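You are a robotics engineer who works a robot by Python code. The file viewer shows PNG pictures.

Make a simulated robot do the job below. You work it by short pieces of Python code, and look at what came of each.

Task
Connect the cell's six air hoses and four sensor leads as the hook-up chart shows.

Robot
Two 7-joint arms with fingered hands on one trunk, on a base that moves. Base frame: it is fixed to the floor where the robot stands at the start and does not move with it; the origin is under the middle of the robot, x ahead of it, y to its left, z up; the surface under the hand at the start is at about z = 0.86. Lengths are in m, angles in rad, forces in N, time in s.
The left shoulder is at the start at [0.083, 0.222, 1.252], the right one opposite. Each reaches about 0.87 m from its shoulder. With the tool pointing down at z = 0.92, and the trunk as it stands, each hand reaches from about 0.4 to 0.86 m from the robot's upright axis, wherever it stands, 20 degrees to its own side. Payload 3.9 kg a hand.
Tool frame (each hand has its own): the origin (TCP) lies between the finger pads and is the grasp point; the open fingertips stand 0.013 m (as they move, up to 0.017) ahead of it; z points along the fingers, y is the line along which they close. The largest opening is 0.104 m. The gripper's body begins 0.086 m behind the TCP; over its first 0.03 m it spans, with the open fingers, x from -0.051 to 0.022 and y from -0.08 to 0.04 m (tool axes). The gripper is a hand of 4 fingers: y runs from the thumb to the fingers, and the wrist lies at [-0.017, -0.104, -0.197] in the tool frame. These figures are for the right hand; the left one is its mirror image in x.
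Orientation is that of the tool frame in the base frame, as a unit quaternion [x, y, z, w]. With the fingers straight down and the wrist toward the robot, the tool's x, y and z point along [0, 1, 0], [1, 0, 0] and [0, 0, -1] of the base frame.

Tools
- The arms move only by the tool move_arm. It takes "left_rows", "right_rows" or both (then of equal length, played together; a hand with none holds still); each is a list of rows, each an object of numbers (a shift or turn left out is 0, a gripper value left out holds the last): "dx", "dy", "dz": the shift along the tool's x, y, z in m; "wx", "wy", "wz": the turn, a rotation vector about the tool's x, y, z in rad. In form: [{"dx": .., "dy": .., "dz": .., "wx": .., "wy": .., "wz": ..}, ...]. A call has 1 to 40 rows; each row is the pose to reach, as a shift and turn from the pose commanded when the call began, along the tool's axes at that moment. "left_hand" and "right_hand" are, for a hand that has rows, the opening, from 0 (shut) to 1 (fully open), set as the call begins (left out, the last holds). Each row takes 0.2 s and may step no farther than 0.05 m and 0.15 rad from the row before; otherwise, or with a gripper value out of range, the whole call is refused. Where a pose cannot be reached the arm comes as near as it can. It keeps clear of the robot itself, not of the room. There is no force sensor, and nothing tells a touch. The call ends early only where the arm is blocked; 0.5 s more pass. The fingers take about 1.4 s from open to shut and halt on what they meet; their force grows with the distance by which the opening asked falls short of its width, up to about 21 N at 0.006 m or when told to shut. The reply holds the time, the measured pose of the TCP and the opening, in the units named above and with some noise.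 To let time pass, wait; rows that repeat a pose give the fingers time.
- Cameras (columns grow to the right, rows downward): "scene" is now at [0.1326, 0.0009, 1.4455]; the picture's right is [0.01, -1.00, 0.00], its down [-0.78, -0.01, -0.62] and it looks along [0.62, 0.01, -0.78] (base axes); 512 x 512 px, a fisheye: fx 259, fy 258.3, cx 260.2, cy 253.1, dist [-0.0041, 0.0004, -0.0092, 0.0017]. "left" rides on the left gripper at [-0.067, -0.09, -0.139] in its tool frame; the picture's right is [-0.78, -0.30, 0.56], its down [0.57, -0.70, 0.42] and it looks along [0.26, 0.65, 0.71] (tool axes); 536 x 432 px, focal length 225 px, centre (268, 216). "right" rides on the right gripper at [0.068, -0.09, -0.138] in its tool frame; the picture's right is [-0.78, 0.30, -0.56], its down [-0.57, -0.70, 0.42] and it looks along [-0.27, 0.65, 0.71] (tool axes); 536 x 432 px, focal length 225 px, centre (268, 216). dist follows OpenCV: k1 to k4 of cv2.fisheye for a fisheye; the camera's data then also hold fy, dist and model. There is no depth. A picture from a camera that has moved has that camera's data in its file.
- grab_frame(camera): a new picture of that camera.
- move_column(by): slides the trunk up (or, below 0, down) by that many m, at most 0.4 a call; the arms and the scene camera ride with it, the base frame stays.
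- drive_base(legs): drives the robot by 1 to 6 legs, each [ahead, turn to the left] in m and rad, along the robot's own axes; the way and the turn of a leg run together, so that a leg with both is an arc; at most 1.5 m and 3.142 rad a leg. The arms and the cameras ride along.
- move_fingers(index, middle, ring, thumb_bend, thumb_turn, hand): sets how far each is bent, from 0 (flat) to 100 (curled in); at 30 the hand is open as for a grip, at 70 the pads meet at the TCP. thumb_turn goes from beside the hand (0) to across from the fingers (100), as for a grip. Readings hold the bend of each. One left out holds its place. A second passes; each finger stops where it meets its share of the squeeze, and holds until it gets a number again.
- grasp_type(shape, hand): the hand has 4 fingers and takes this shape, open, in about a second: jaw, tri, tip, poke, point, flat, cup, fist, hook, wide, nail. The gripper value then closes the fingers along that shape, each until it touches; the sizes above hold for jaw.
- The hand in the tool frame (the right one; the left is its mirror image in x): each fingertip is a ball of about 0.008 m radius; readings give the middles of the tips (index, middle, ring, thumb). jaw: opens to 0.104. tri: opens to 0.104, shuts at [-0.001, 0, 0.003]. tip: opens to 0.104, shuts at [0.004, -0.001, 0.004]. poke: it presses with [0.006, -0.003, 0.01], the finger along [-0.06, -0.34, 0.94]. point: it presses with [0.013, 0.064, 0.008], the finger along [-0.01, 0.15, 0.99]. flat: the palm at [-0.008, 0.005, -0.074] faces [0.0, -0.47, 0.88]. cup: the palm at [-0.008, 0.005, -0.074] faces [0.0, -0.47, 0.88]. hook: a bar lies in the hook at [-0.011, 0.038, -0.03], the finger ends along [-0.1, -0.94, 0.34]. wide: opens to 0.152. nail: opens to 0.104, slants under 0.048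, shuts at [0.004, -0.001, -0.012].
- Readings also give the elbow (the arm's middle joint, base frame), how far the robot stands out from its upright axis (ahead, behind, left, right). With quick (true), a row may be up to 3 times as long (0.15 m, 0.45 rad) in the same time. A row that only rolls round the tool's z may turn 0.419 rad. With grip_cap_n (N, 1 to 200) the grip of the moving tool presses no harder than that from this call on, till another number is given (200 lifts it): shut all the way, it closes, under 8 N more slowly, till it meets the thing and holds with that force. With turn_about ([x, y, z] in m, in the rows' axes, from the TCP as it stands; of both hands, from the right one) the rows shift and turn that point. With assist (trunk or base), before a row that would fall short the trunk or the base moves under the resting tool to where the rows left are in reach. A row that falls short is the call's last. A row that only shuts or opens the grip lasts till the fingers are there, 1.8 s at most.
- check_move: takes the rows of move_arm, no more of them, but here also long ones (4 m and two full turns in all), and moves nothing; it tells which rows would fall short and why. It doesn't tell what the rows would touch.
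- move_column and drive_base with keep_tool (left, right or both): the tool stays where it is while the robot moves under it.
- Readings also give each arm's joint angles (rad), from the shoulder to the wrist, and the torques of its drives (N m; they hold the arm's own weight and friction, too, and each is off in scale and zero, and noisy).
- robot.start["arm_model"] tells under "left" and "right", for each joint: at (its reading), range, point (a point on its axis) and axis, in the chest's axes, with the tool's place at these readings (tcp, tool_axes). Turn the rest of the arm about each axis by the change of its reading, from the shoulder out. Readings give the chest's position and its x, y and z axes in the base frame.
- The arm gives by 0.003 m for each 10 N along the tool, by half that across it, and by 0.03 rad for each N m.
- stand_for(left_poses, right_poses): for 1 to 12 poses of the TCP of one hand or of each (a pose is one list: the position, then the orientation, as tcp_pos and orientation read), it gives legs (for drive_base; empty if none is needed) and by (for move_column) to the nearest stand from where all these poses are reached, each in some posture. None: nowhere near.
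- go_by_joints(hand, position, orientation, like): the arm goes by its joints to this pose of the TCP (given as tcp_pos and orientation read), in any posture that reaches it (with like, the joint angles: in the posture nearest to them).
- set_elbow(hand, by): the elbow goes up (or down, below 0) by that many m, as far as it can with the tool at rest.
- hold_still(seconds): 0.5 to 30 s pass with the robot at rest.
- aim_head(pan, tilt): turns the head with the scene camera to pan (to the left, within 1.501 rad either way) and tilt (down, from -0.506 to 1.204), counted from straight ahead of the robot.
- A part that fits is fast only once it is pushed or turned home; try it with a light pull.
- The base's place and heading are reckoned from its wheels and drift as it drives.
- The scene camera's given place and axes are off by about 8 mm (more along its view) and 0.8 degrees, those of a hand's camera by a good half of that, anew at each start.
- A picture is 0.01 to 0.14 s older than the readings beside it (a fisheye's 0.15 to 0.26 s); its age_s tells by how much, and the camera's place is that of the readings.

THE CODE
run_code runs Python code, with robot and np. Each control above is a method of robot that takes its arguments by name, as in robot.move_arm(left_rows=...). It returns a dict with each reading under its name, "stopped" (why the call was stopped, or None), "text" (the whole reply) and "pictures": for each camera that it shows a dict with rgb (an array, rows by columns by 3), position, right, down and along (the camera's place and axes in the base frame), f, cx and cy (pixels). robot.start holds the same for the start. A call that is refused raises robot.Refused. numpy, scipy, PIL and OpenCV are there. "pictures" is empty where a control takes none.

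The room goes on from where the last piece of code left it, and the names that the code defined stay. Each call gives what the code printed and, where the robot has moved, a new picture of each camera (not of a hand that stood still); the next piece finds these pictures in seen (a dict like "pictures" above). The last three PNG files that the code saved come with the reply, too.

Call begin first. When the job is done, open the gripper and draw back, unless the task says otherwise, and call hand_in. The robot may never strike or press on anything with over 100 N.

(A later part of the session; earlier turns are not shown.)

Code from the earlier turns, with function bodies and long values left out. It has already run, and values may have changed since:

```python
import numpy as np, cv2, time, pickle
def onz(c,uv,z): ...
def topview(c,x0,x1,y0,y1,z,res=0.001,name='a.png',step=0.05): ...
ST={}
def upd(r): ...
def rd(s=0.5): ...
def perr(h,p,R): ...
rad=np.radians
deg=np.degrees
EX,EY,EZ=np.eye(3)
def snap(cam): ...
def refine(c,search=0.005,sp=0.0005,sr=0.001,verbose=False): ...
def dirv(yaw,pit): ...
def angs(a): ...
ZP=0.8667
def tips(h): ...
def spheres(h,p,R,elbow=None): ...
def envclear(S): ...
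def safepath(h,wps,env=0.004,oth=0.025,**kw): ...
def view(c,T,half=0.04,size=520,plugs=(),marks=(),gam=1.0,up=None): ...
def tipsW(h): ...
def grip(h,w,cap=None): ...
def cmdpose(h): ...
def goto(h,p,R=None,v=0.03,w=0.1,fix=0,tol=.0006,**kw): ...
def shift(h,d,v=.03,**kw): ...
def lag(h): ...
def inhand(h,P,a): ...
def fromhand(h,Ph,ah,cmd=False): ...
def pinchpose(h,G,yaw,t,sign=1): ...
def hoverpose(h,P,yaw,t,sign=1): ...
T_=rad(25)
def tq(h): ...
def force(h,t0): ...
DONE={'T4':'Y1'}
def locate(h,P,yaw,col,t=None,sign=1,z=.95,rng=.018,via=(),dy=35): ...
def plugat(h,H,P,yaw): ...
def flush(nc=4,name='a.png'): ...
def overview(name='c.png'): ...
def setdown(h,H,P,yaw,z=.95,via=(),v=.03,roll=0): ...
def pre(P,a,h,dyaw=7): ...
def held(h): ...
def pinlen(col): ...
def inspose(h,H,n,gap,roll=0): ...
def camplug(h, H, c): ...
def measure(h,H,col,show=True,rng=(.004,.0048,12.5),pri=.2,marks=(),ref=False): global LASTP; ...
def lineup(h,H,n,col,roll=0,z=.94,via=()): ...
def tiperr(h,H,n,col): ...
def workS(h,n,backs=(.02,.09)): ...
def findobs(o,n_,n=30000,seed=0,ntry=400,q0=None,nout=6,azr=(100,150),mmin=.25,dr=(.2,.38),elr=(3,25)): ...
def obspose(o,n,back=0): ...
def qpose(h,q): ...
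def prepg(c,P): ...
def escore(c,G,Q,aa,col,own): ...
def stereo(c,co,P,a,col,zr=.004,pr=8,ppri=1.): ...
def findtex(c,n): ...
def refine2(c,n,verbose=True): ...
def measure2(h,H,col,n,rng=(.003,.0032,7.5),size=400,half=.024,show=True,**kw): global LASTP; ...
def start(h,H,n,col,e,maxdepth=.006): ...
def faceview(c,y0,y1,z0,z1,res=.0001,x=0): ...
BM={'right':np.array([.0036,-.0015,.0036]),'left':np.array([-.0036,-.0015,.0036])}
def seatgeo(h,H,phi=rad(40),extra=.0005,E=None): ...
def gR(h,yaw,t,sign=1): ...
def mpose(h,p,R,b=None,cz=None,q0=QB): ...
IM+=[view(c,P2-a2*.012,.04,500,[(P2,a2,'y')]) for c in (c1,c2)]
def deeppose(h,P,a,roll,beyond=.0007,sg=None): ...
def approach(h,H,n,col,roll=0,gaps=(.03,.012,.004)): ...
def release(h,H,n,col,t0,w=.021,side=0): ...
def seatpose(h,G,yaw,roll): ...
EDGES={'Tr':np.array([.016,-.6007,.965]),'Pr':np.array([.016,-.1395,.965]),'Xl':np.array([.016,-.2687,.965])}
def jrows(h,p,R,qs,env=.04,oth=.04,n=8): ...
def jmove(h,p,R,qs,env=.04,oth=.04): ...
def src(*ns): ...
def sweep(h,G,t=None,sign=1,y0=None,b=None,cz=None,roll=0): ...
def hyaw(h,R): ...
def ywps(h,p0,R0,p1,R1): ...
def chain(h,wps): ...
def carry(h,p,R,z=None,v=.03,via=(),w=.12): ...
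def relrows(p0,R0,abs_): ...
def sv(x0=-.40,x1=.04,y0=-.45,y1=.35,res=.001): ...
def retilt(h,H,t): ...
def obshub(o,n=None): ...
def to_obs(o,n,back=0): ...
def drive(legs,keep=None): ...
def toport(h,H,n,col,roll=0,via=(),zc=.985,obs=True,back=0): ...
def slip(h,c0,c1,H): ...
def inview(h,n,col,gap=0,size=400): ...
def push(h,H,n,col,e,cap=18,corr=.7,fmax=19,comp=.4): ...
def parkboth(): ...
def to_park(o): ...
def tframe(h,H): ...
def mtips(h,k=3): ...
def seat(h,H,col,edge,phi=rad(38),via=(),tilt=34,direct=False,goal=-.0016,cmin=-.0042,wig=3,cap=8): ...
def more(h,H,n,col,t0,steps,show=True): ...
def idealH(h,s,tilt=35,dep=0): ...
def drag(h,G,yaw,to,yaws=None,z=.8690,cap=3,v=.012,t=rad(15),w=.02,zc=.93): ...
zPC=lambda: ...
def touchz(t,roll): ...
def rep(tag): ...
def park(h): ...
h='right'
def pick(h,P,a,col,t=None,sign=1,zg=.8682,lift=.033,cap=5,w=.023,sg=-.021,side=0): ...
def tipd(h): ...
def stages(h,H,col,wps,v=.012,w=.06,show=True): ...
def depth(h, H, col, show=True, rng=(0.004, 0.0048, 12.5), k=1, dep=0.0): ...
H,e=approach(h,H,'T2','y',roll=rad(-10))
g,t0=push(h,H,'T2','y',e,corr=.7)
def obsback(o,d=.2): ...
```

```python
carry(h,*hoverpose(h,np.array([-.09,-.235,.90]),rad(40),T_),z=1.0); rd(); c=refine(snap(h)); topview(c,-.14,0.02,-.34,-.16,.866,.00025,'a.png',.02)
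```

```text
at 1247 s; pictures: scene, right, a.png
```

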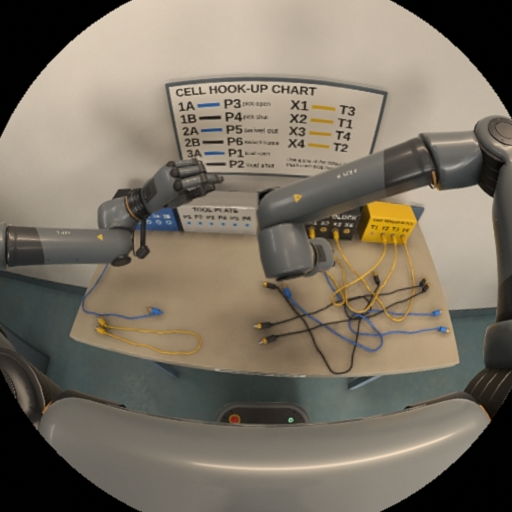

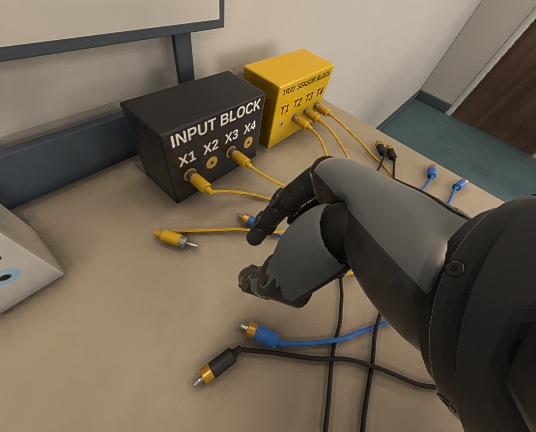

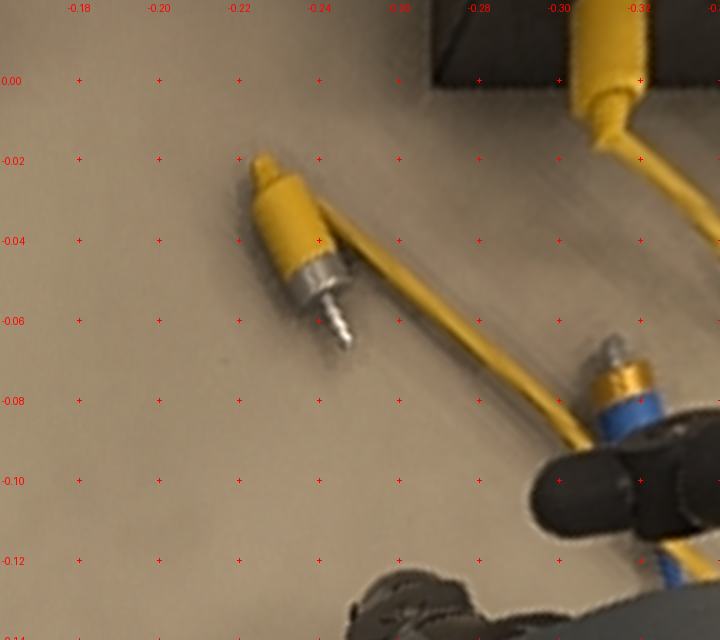

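```python
drag(h,[-.069,-.279],rad(48),[[-.11,-.21],[-.11,-.10],[-.11,-.185]],[rad(70),rad(90),rad(90)],w=.014,t=rad(20))
carry(h,*hoverpose(h,np.array([-.11,-.12,.90]),rad(70),T_),z=.95); rd(); c=refine(snap(h)); IM.append(np.array(topview(c,-.2,0,-.24,0,.866,.0005,None,.02))); flush()
```

```text
closed 0.0 0.0145 [-0.6 -2.  -2.3]
at 1262 s; pictures: scene, right, a.png
```

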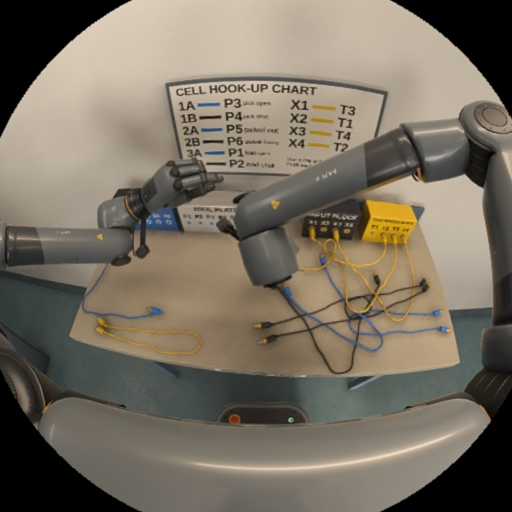

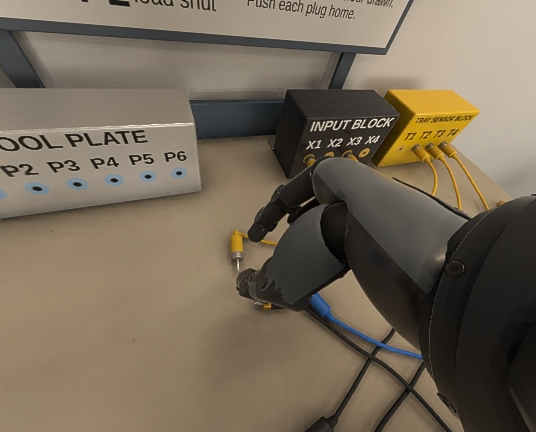

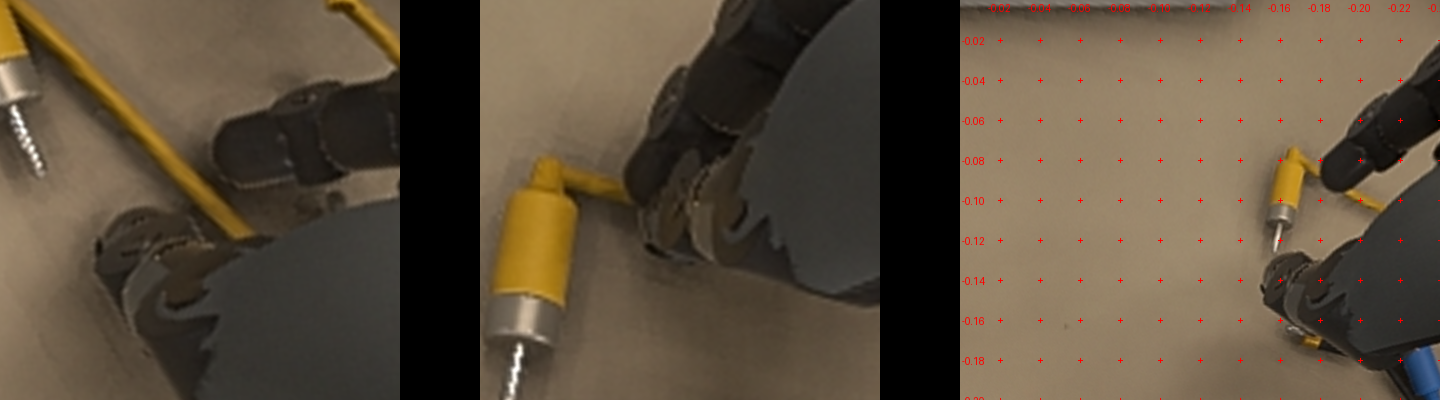

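```python
def swing(h,C,a0,a1,yaw0,yaw1,r=.038,z=.870,t=rad(20),zc=.93):
    n=int(abs(a1-a0)/12)+2; A=np.linspace(a0,a1,n); Y=np.linspace(yaw0,yaw1,n)
    W=[pinchpose(h,np.r_[np.array(C[:2])+r*dirv(rad(a),0)[:2],z],rad(y),t) for a,y in zip(A,Y)]
    grip(h,0,cap=3); carry(h,W[0][0]+[0,0,.02],W[0][1],z=zc); goto(h,*W[0],v=.005); IM.append(view(snap(h),np.r_[C[:2],.866],.06,400))
    safepath(h,W[1:],v=.008,w=.12); IM.append(view(snap(h),np.r_[C[:2],.866],.06,400)); shift(h,[0,0,.04],v=.015); grip(h,.026)
swing(h,[-.075,-.167],203,62,110,0)
carry(h,*hoverpose(h,np.array([-.06,-.14,.875]),rad(45),T_)); rd(); c=refine(snap(h)); IM.append(np.array(topview(c,-.2,0,-.24,0,.866,.0005,None,.02))); flush()
```

```text
sim right: env 0.023 other -0.045 jmar 0.31 err 0.0000 [ 1.58  0.01 -1.82  0.69 -1.62  1.69 -0.1 ]
right hand would fall short: row 10, 11, 12 (row 10: the arm would meet the other arm; short by 0.009 m and 0.209 rad; the last pose is in reach with the trunk moved by 0.05 m; with assist the robot looks for a place from which the rows are in reach)
Traceback (most recent call last):
  File "code184", line 6, in <module>
    swing(h,[-.075,-.167],203,62,110,0)
    ~~~~~^^^^^^^^^^^^^^^^^^^^^^^^^^^^^^
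  File "code184", line 5, in swing
    safepath(h,W[1:],v=.008,w=.12); IM.append(view(snap(h),np.r_[C[:2],.866],.06,400)); shift(h,[0,0,.04],v=.015); grip(h,.026)
    ~~~~~~~~^^^^^^^^^^^^^^^^^^^^^^
  File "code30", line 11, in safepath
    simpath(h,wps); print(t); raise Stop('path refused')
                              ^^^^^^^^^^^^^^^^^^^^^^^^^^
Stop: path refused
at 1268 s; pictures: scene, right
```

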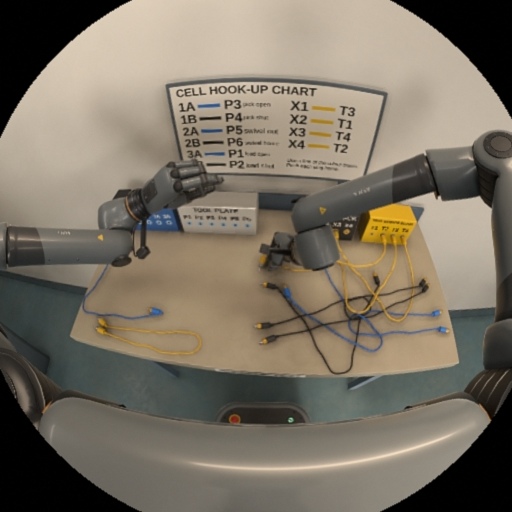

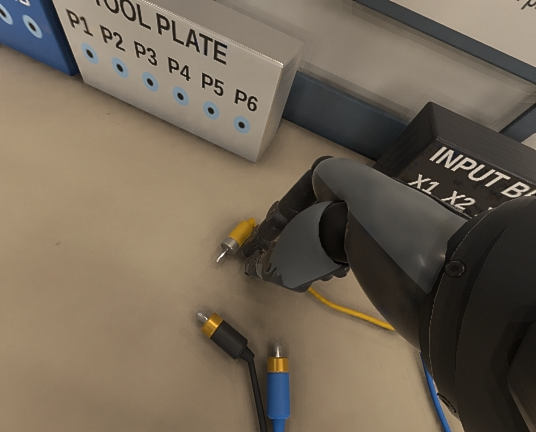

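```python
safepath('left',[(cmdpose('left')[0]+[-.02,.16,0],cmdpose('left')[1])])
C=np.array([-.075,-.167]); W=[pinchpose(h,np.r_[C+.038*dirv(rad(a),0)[:2],.870],rad(y),rad(20)) for a,y in zip(np.linspace(203,62,13),np.linspace(110,10,13))]
safepath(h,W[1:],v=.008,w=.12); IM.append(view(snap(h),np.r_[C,.866],.06,400)); shift(h,[0,0,.04],v=.015); grip(h,.026)
carry(h,*hoverpose(h,np.array([-.06,-.14,.875]),rad(45),T_)); rd(); c=refine(snap(h)); IM.append(np.array(topview(c,-.2,0,-.24,0,.866,.0005,None,.02))); flush()
```

```text
at 1279 s; pictures: scene, right, left, a.png
```

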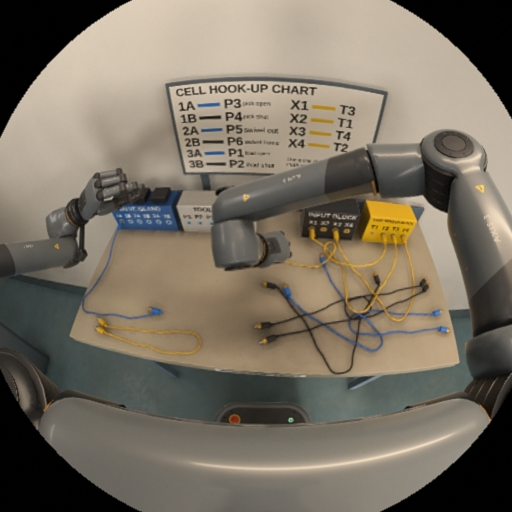

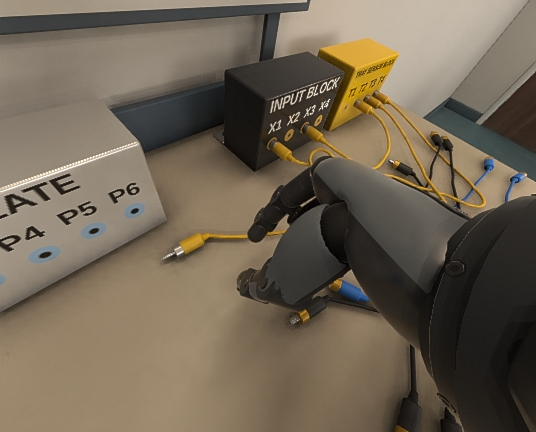

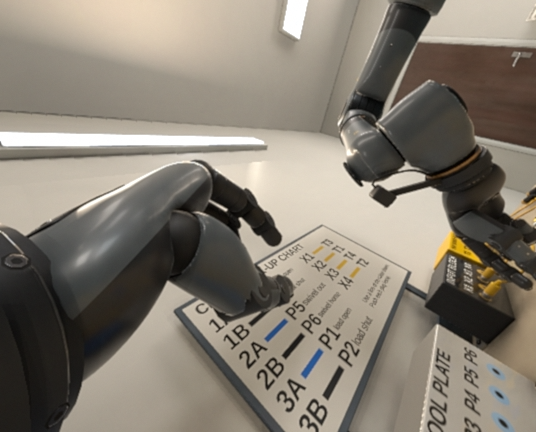

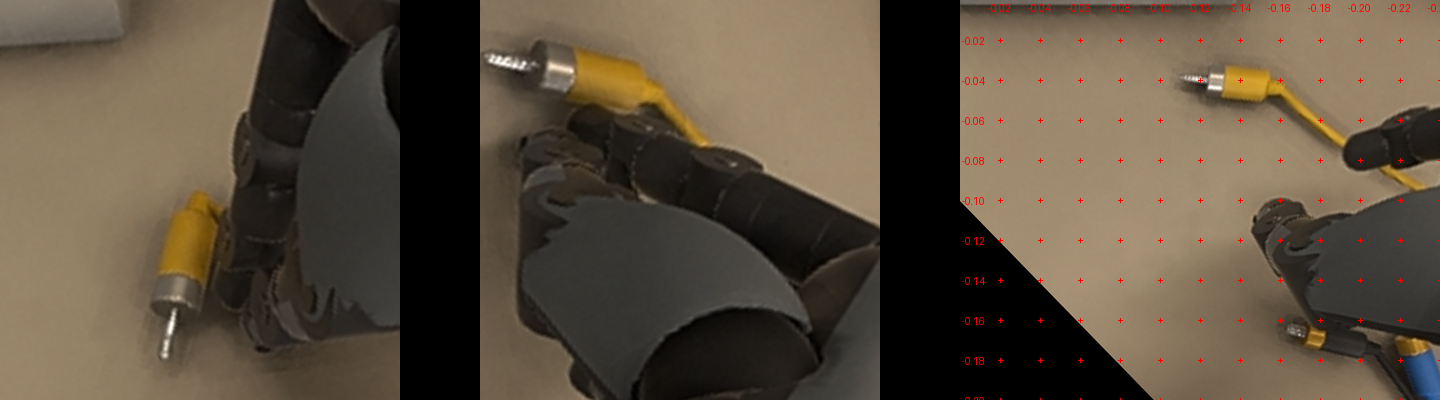

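```python
P,a,ok=locate(h,[-.04,-.124],rad(86),'y',z=None); assert ok
G=P-.022*a; print(envclear(spheres(h,*pinchpose(h,np.r_[G[:2],.869],angs(a)[0],T_))).round(3))
H=pick(h,P,a,'y',w=.02,sg=-.022,lift=.012); print(held(h))
shift(h,[-.04,-.01,0],v=.01)
setdown(h,H,[-.055,-.185],rad(5),z=None,v=.01)
P,a,ok=locate(h,[-.055,-.185],rad(15),'y',z=None); flush()
```

```text
located [-0.039  -0.1234] yaw 82.2 coarse 0.055 fit 0.110 moved 1.2 mm
[0.002 0.005 0.016 0.024 0.032 0.046 0.018 0.025 0.026 0.044 0.066 0.049 0.07  0.103 0.131 0.114]
down [-1.1 -0.6 -0.4] [ 1.4  0.6 -3. ] closed 0.0098 26.1 up 0.0093 20.6
edge ds 1.2 dy 4.3 dyaw -3.7 score 0.60
off by height 2.7
True
held False
located [-0.0884 -0.1849] yaw -26.7 coarse 0.280 fit 0.221 moved 14.9 mm
at 1298 s; pictures: scene, right, a.png
```

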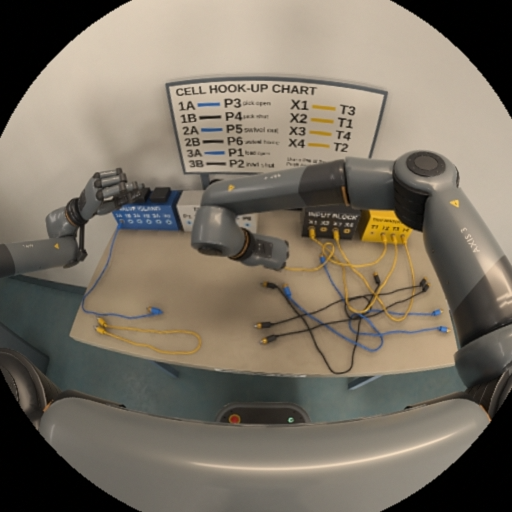

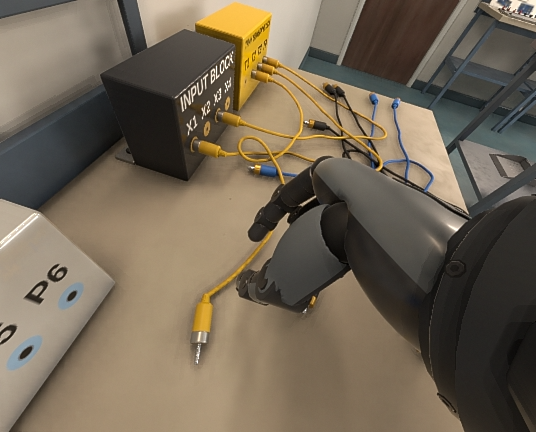

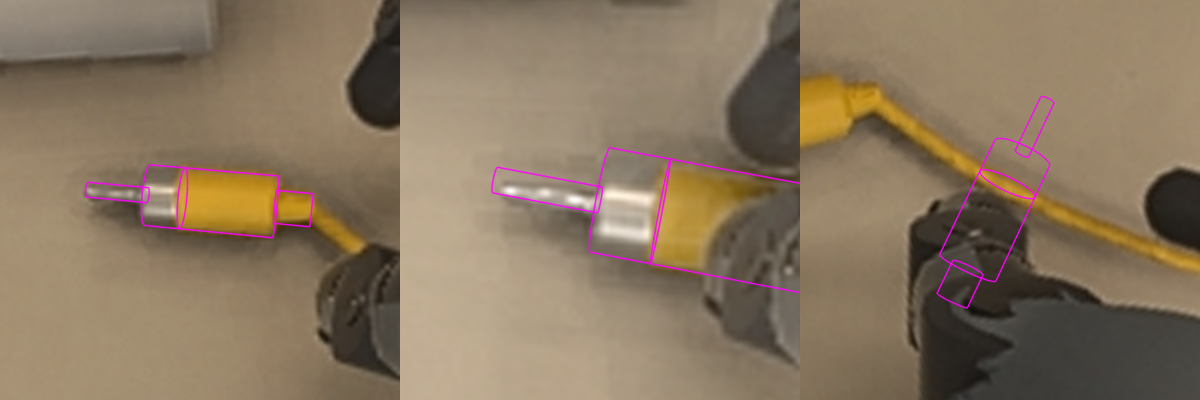

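```python
def still(h,n=2): return upd(robot.move_arm(**{h+'_rows':[{}]*n}))
def pick(h,P,a,col,t=None,sign=1,zg=.8685,lift=.033,cap=5,w=.023,sg=-.020,side=0,meas=True):
    t=T_ if t is None else t
    yaw=angs(a)[0]; G=P+sg*a; G[2]=zg; so=np.cross(EZ,dirv(yaw,0))*side
    p,R=pinchpose(h,G,yaw,t,sign)
    if w: grip(h,w)
    safepath(h,[(p+so+[0,0,.025],R)]); goto(h,p+so+[0,0,.014 if side else .007],R,v=.008); e=perr(h,p+so,R)[0]; t0=tq(h); e[2]=0
    if side: goto(h,p+so+.7*e+[0,0,.002],R,v=.003)
    goto(h,p+0.7*e,R,v=.0025); print('down',(perr(h,p,R)[0]*1000).round(1),force(h,t0),end=' ')
    grip(h,0,cap=cap); print('closed',ST[h+'_gripper_width'],tipd(h),force(h,t0)[2],end=' | ')
    still(h,4); print(ST[h+'_gripper_width'],tipd(h),force(h,t0)[2],end=' | ')
    H=inhand(h,P,a)
    for k in range(3):
        shift(h,[0,0,.001],v=.001); print(ST[h+'_gripper_width'],tipd(h),force(h,t0)[2],end=' | ')
    shift(h,[0,0,lift-.003],v=.006); print('up',ST[h+'_gripper_width'],tipd(h))
    if sign>0 and meas:
        H=measure(h,H,col); print('off by height %.1f'%((H[0]+H[1]*((BM[h]-H[0])@H[1])-BM[h])@tframe(h,H)[1]*1000))
    else: c=snap(h); P1,a1=fromhand(h,*H); IM.append(view(c,P1,.05,400,[(P1,a1,col)],gam=.75))
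    return H
c=snap(h); P=onz(c,(200,337),ZP); print(P)
P,a,ok=locate(h,P,rad(100),'y',z=None); assert ok
H=pick(h,P,a,'y',lift=.012); flush()
```

```text
[-0.0867 -0.1192  0.8667]
located [-0.0862 -0.1161] yaw 103.3 coarse 0.068 fit 0.140 moved 1.8 mm
down [-0.6 -0.6 -0.8] [ 0.5  0.9 -2.6] closed 0.0101 24.6 -5.0 | 0.0101 24.6 -1.7 | 0.0101 24.6 -2.6 | 0.0087 24.6 -1.6 | 0.0092 25.4 -0.1 | up 0.0092 25.4
edge ds 1.6 dy 0.3 dyaw 4.9 score 0.65
off by height 3.8
at 1311 s; pictures: scene, right, a.png
```

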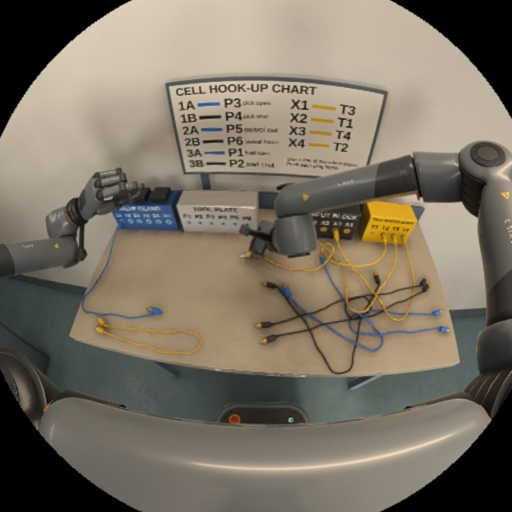

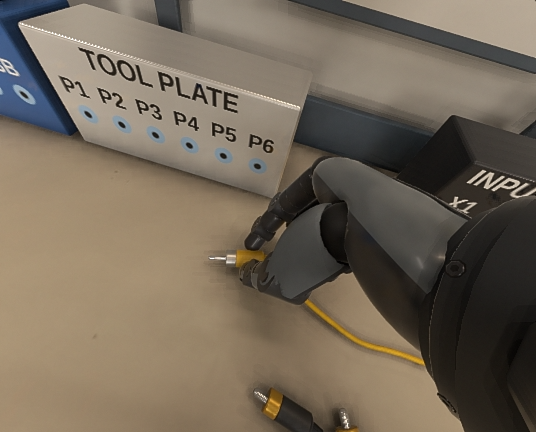

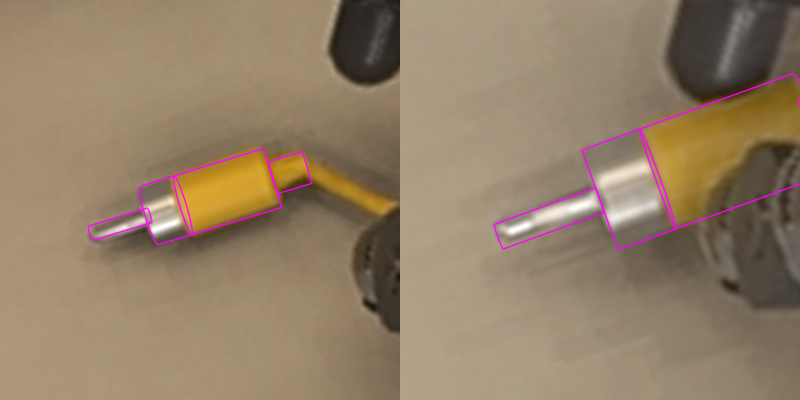

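```python
try: stages(h,H,'y',[plugat(h,H,[-.075,-.135,.88],rad(70)),plugat(h,H,[-.065,-.16,.88],rad(35)),plugat(h,H,[-.055,-.18,.88],0)],v=.01,w=.06)
finally: flush(5)
```

```text
at [-0.084 -0.159  0.885] tips 24.7 0.0092 [ 0.48 -0.21  0.78]
 at [-0.086 -0.175  0.885] tips 24.7 0.0091 [ 0.91 -0.22  0.68]
 at [-0.081 -0.18   0.885] tips 25.4 0.0068 [ 0.18 -1.43  0.71]
at 1319 s; pictures: scene, right, a.png
```

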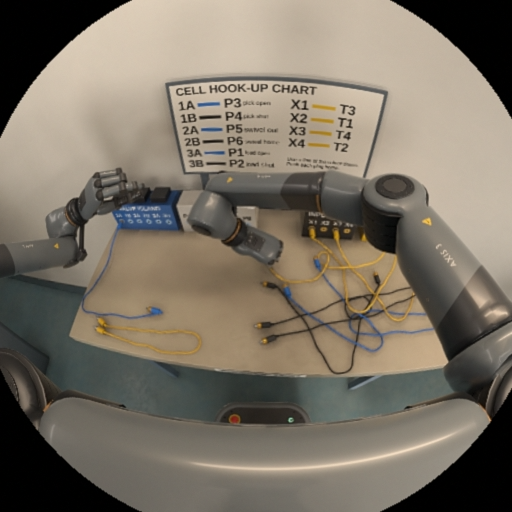

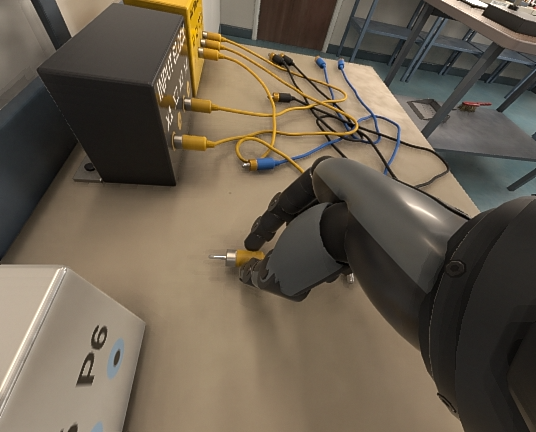

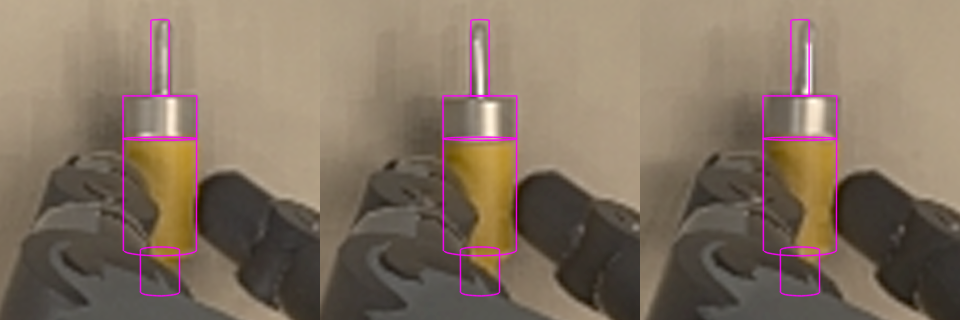

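```python
def toedge(h,H,col,edge,show=False):
    s=1 if h=='right' else -1; E=EDGES[edge]
    p,R,d,off,_=seatgeo(h,retilt(h,H,rad(34)),rad(38),0,E); R0=inspose(h,H,'X1',0)[1]; p0=cmdpose(h)[0]
    stages(h,H,col,[(np.r_[min(p0[0],-.06),E[1]-s*.036,E[2]+.015],R0),(np.r_[p[0],E[1]-s*.029,E[2]+.025],R0),(p+d*.022,R)],show=show)
H=measure(h,H,'y',show=False); toedge(h,H,'y','Pr')
H,off=seat(h,H,'y','Pr',direct=True,goal=-.0002)
H=toport(h,H,'X4','y',roll=rad(0),via=[(np.r_[-.12,-.3,.99],inspose(h,H,'X4',0)[1])],zc=.98); flush()
```

```text
edge ds 0.2 dy -0.2 dyaw -1.8 score 0.66
 at [-0.081 -0.176  0.98 ] tips 25.4 0.0068 [ 0.09 -0.2   0.96]
 at [ 0.011 -0.168  0.99 ] tips 25.2 0.0065 [0.64 0.74 0.96]
 at [ 0.011 -0.158  0.988] tips 25.2 0.0065 [0.74 3.34 0.88]
off 3.8
  cmd 0.5 at 4.0 unl 5.5 lat [-0.7  1.4  1.1] F [-0.5  5.2 -2.5] slip -0.3 -1.3 (0.94) 0.007
  cmd -0.7 at 1.4 unl 2.6 lat [0.2 1.7 1.3] F [ 0.   5.3 -0.7] slip -0.3 -2.3 (0.94) 0.0065
  cmd -1.9 at 0.7 unl 1.5 lat [0.8 0.7 0.5] F [-0.1  5.3  0.7] slip -0.7 -3.5 (0.94) 0.0066
  cmd -2.7 at -1.2 unl -0.6 lat [0.  1.9 1.5] F [0.1 5.5 2.1] slip -0.6 -4.1 (0.94) 0.0066
edge ds -0.5 dy 2.0 dyaw -13.6 score 0.56
side -2.6  s -20.5 tips 27.3 w 6.7
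ref 3 None [ 0.1 -0.5 -0.7 -0.5  0.3  0.7] | edge ds -0.7 dy 0.7 dyaw 10.3 score 0.75
stereo dz -4.2 dpitch -6.9  scores 0.58 0.67
   tip-port mm [-51.    3.1  -6.3] angles [ 7.8 -6.9] lag [ 0.6  0.2 -1.3]
(array([ 0.0166, -0.0073,  0.0189]), array([ 0.7292, -0.224 ,  0.6466])) depth off 2.7 tilt 40
at 1346 s; pictures: scene, right, left, a.png
```

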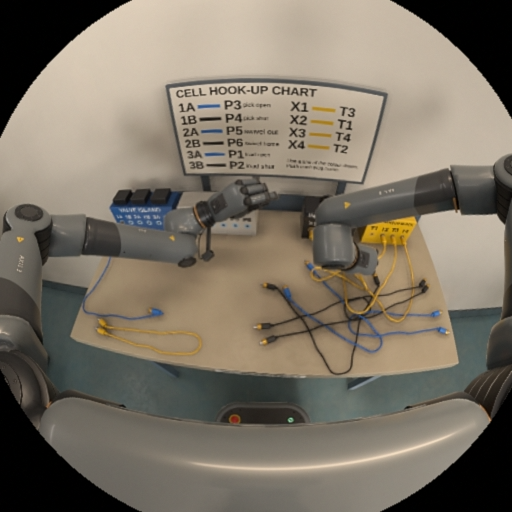

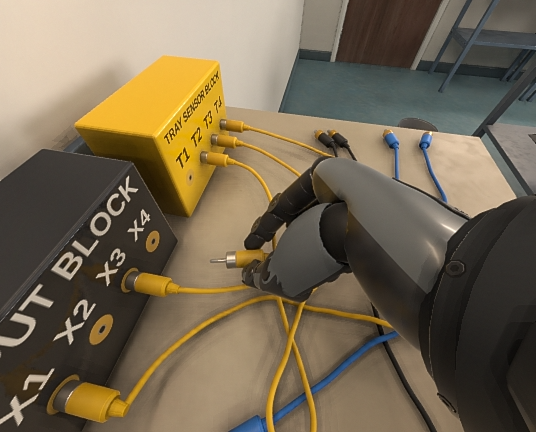

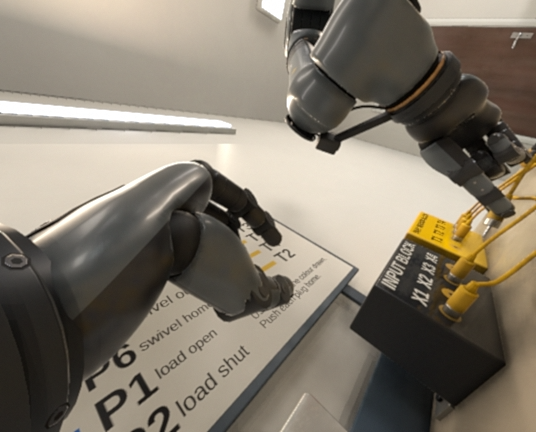

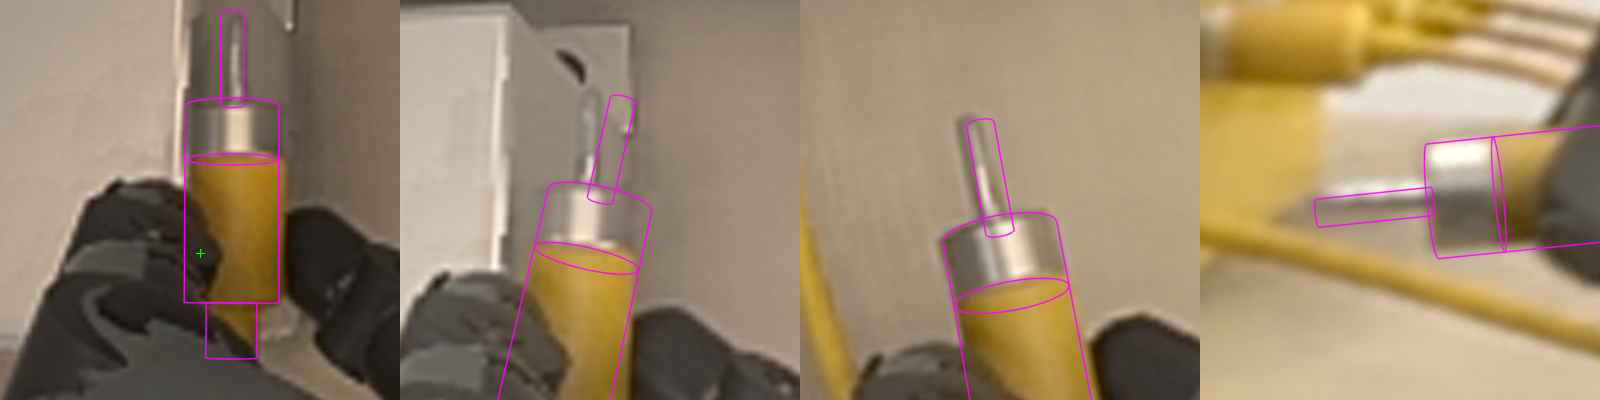

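```python
goto(h,*inspose(h,H,'X4',.055),v=.008); H,e=measure2(h,H,'y','X4',rng=(.003,.0024,7.5),zr=.002,pr=6)
T=mtips(h,3); n,dn=tframe(h,H); Gs=H[0]+H[1]*((T.mean(0)-H[0])@H[1]); print('stereo depth %.1f lateral %.1f tilt %.1f'%((Gs-T.mean(0))@dn*1000,(Gs-T.mean(0))@n*1000,deg(np.arcsin(H[1][2]))),tipd(h))
P2,a2,c,co=LASTP; IM.append(view(co,P2+[-.015,0,0.005],.035,400,[(P2,a2,'y')],tipsW(h),gam=.6)); flush()
```

```text
ref 3 None [-0.4 -0.9 -0.9 -0.8  0.6  0.5] | edge ds 0.1 dy 0.3 dyaw -0.5 score 0.80
stereo dz 1.4 dpitch 2.0  scores 0.60 0.63
   tip-port mm [-40.2   1.2   1.7] angles [1.3 2. ] lag [-1.2 -0.9 -0.5]
stereo depth 1.2 lateral -1.8 tilt 38.1 26.1
at 1347 s; pictures: scene, right, a.png
```

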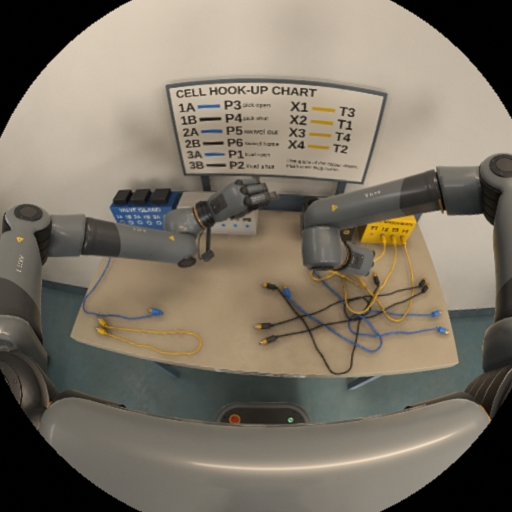

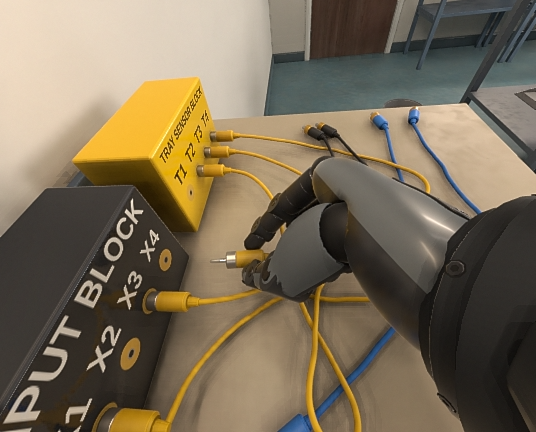

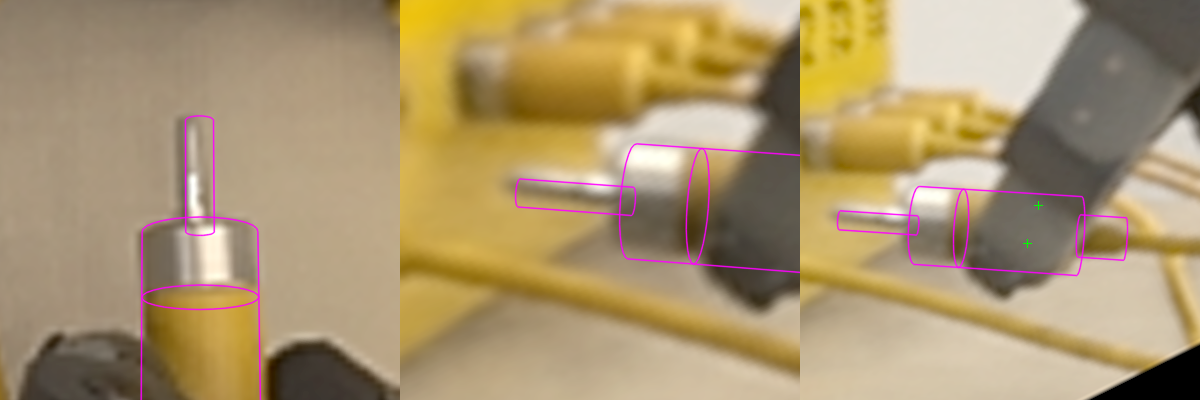

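```python
H,e=approach(h,H,'X4','y'); print(H,tipd(h)); flush()
```

```text
ref 3 None [-0.7 -1.2 -0.1 -1.5  0.5  0.7] | edge ds -0.1 dy 0.5 dyaw -1.1 score 0.78
stereo dz 0.5 dpitch 1.5  scores 0.57 0.68
   tip-port mm [-29.   -0.1   0.8] angles [0.9 1.5] lag [-1.3 -0.6  0.3]
ref 2 None [-0.9 -1.8 -0.4 -1.2  0.7 -0.3] | edge ds -0.2 dy 0.4 dyaw -0.9 score 0.74
stereo dz -0.0 dpitch -0.8  scores 0.53 0.65
   tip-port mm [-12.5   0.2  -0.3] angles [-0.3 -1. ] lag [-0.8 -1.9 -0.5]
ref 1 0.78 [-1.6 -0.7 -0.4 -0.2  1.  -0.6] | edge ds -0.3 dy 0.4 dyaw -0.8 score 0.73
stereo dz -0.1 dpitch 2.0  scores 0.52 0.58
   tip-port mm [-4.5 -0.4  2.2] angles [0.6 1.4] lag [-1.7  1.3 -1.8]
(array([ 0.0177, -0.0086,  0.0171]), array([ 0.7551, -0.2584,  0.6025])) 26.1
at 1351 s; pictures: scene, right, a.png
```

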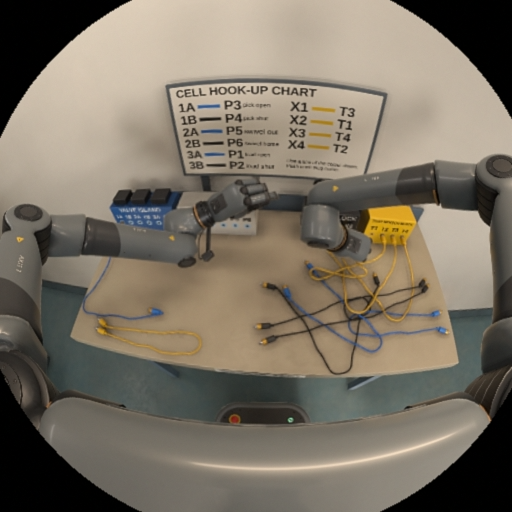

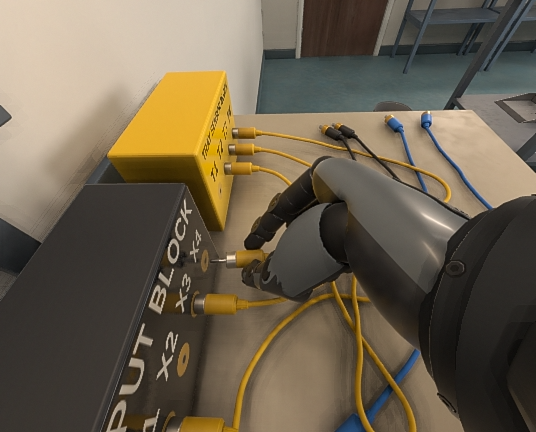

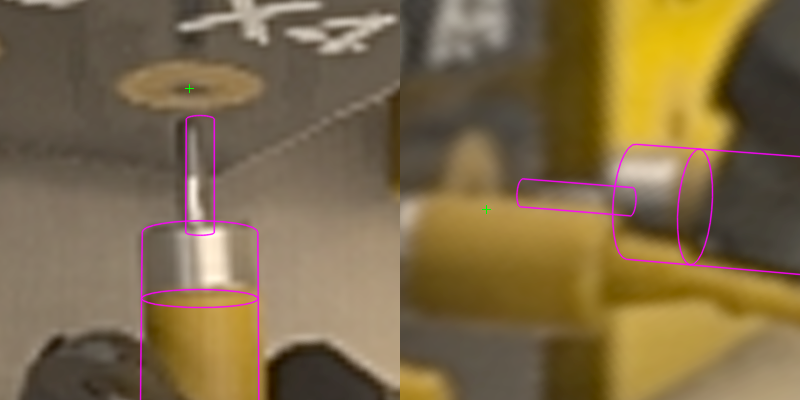

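```python
g,t0=push(h,H,'X4','y',np.array([-.0045,.0004,.002]),corr=.6); flush()
```

```text
gap 13.7 slip 0.0 -0.1 (0.99) lag [-1.6 -0.9 -0.3] F [0.1 0.2 0.4]
 gap 11.2 slip 0.9 -0.7 (0.99) lag [-1.8  0.1  1. ] F [0.4 1.2 0.8]
 gap 11.8 slip 1.7 -0.5 (0.99) lag [1.  0.7 0.7] F [ 2.7  2.4 -0.5]
 gap 11.8 slip 2.4 -0.1 (0.99) lag [ 3.2  0.6 -0.5] F [ 7.1  3.5 -0.8]
blocked at the mouth
at 1355 s; pictures: scene, right, a.png
```

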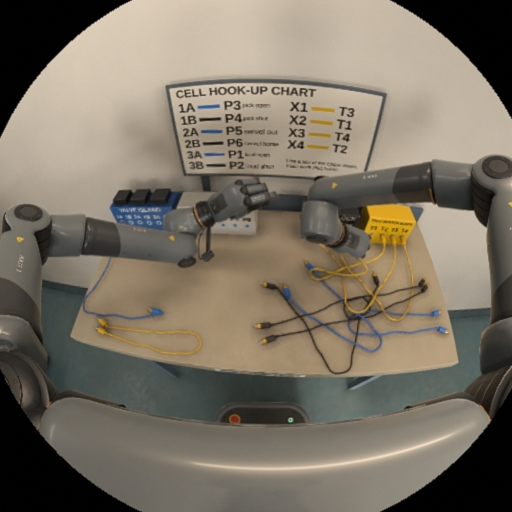

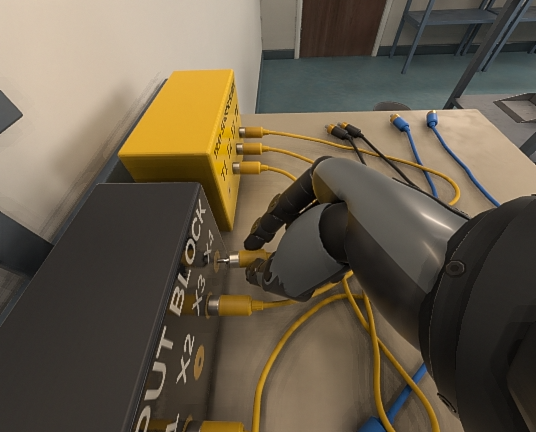

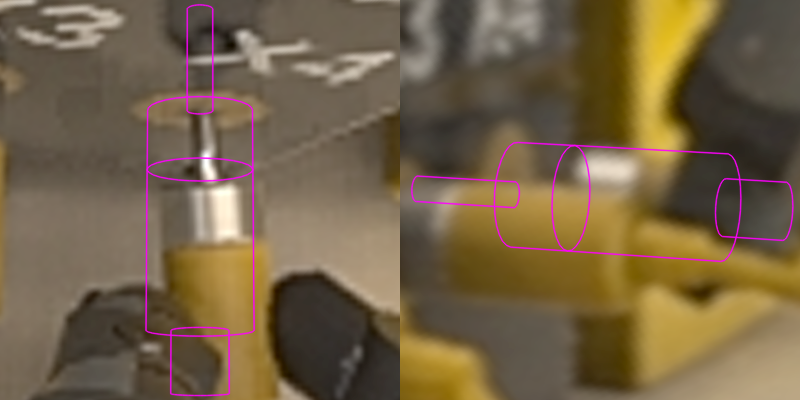

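```python
more(h,H,'X4','y',t0,[(-.5,2,.6),(2.5,.5,0)]); flush()
```

```text
(-0.5, 2, 0.6) lag [2.4 0.8 0.7] F [ 5.6  4.9 -0.6] [-0.0025 -0.012   0.002 ]
(2.5, 0.5, 0) lag [ 1.4  2.  -0.4] F [ 7.7  4.6 -2.4] [-0.0025 -0.012   0.002 ]
at 1357 s; pictures: scene, a.png
```

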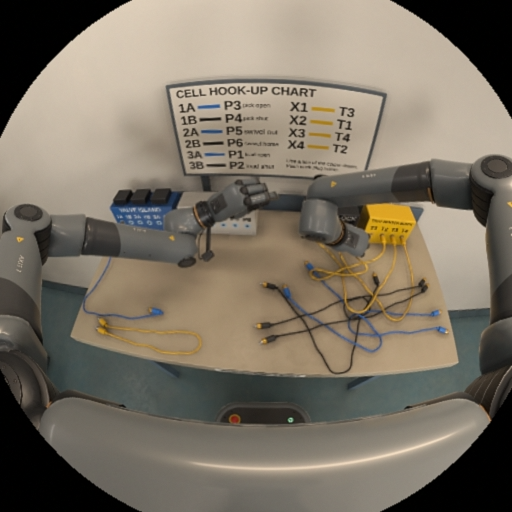

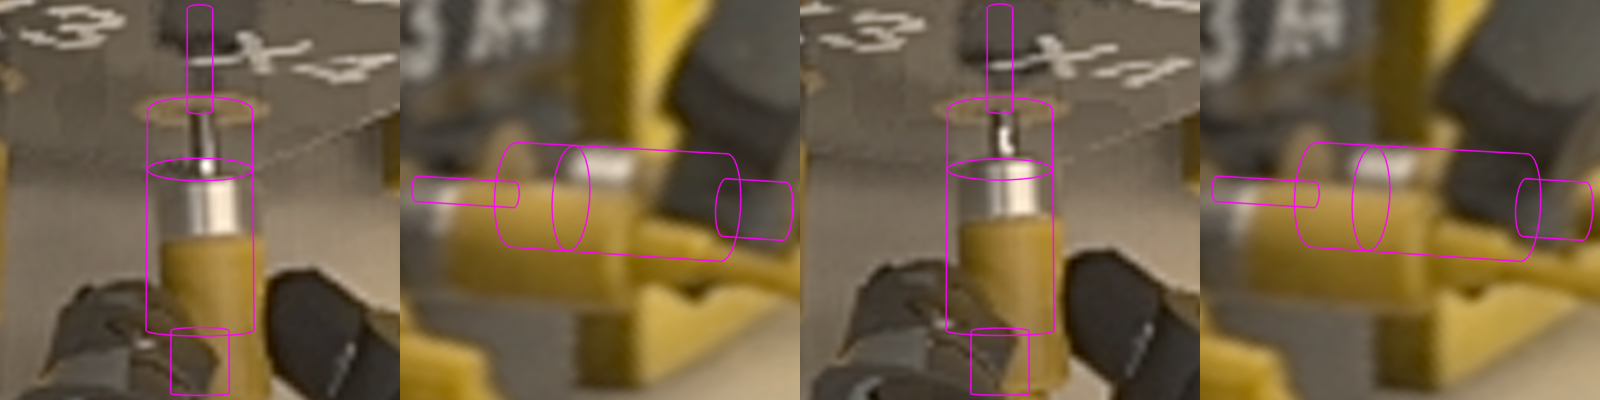

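```python
more(h,H,'X4','y',t0,[(2.5,1,0),(2.5,.3,0)],False); more(h,H,'X4','y',t0,[(2.5,0,0),(2.5,0,0)]); flush()
```

```text
(2.5, 1, 0) lag [ 3.1  3.7 -1.1] F [10.1  4.9 -2. ] [-0.0034 -0.0106  0.0013]
(2.5, 0.3, 0) lag [ 4.6  3.  -0.4] F [12.1  5.4 -1.9] [-0.0034 -0.0106  0.0013]
(2.5, 0, 0) lag [ 6.6  2.9 -2. ] F [14.   5.7 -2.1] [-0.0054 -0.0113  0.0021]
(2.5, 0, 0) lag [ 7.7  2.3 -0.9] F [15.5  5.4 -2.2] [-0.0056 -0.0097  0.0022]
at 1360 s; pictures: scene, right, a.png
```

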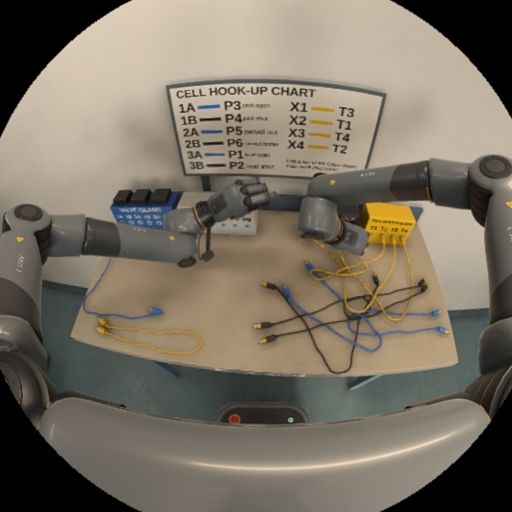

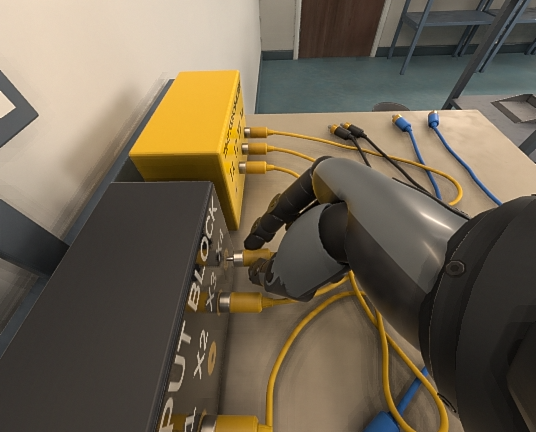

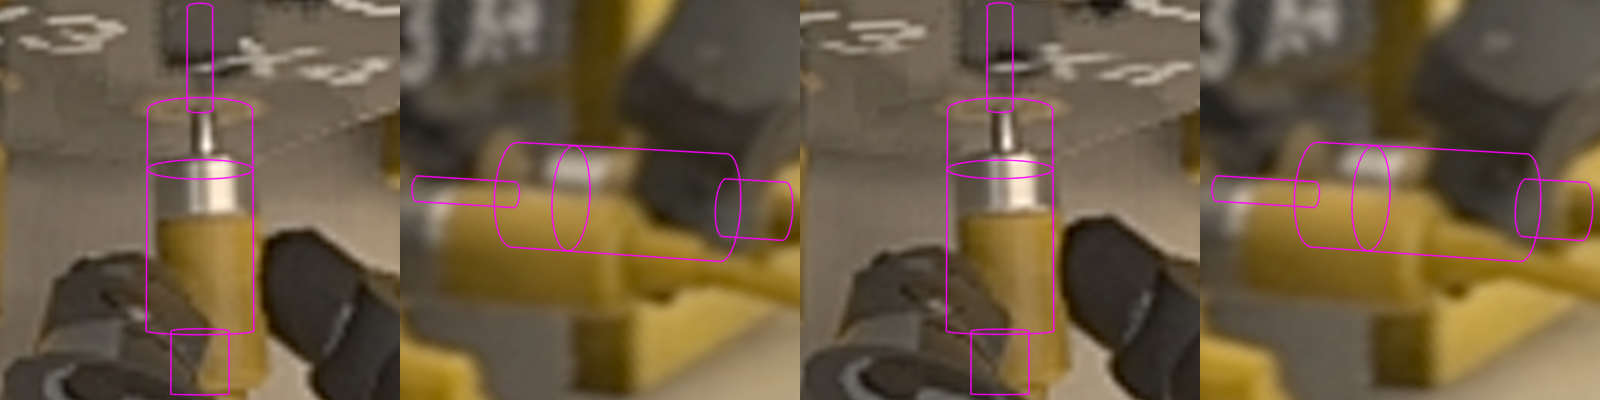

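```python
def regrip(h,n,col,gap,roll=0,s=-.022,dep=-.002,tilt=35,dyaw=0,w=.019):
    l=lag(h)/1000; shift(h,-l*[1,.7,.7]-[.002,0,0],v=.004); print('unloaded',force(h,t0)); grip(h,w); inview(h,n,col,gap)
    Hn=idealH(h,s,tilt,dep); p,R=inspose(h,Hn,n,gap,roll)
    goto(h,p,R,v=.002,w=.04); e=perr(h,p,R)[0]; shift(h,.7*e,v=.002); print('at',(perr(h,p,R)[0]*1000).round(1))
    tt=tq(h); grip(h,0,cap=18); print(tips(h),ST[h+'_gripper_width'],force(h,tt)); inview(h,n,col,gap)
    return Hn,tt
H,t0=regrip(h,'X4','y',.007); flush()
```

```text
unloaded [ 2.2  2.3 -1.8]
at [-0.3  0.3  0.1]
(array([0.008 , 0.0098, 0.004 ]), array([-0.0022, -0.0119,  0.0022])) 0.0058 [-0.7  1.6  0.2]
at 1365 s; pictures: scene, right, a.png
```

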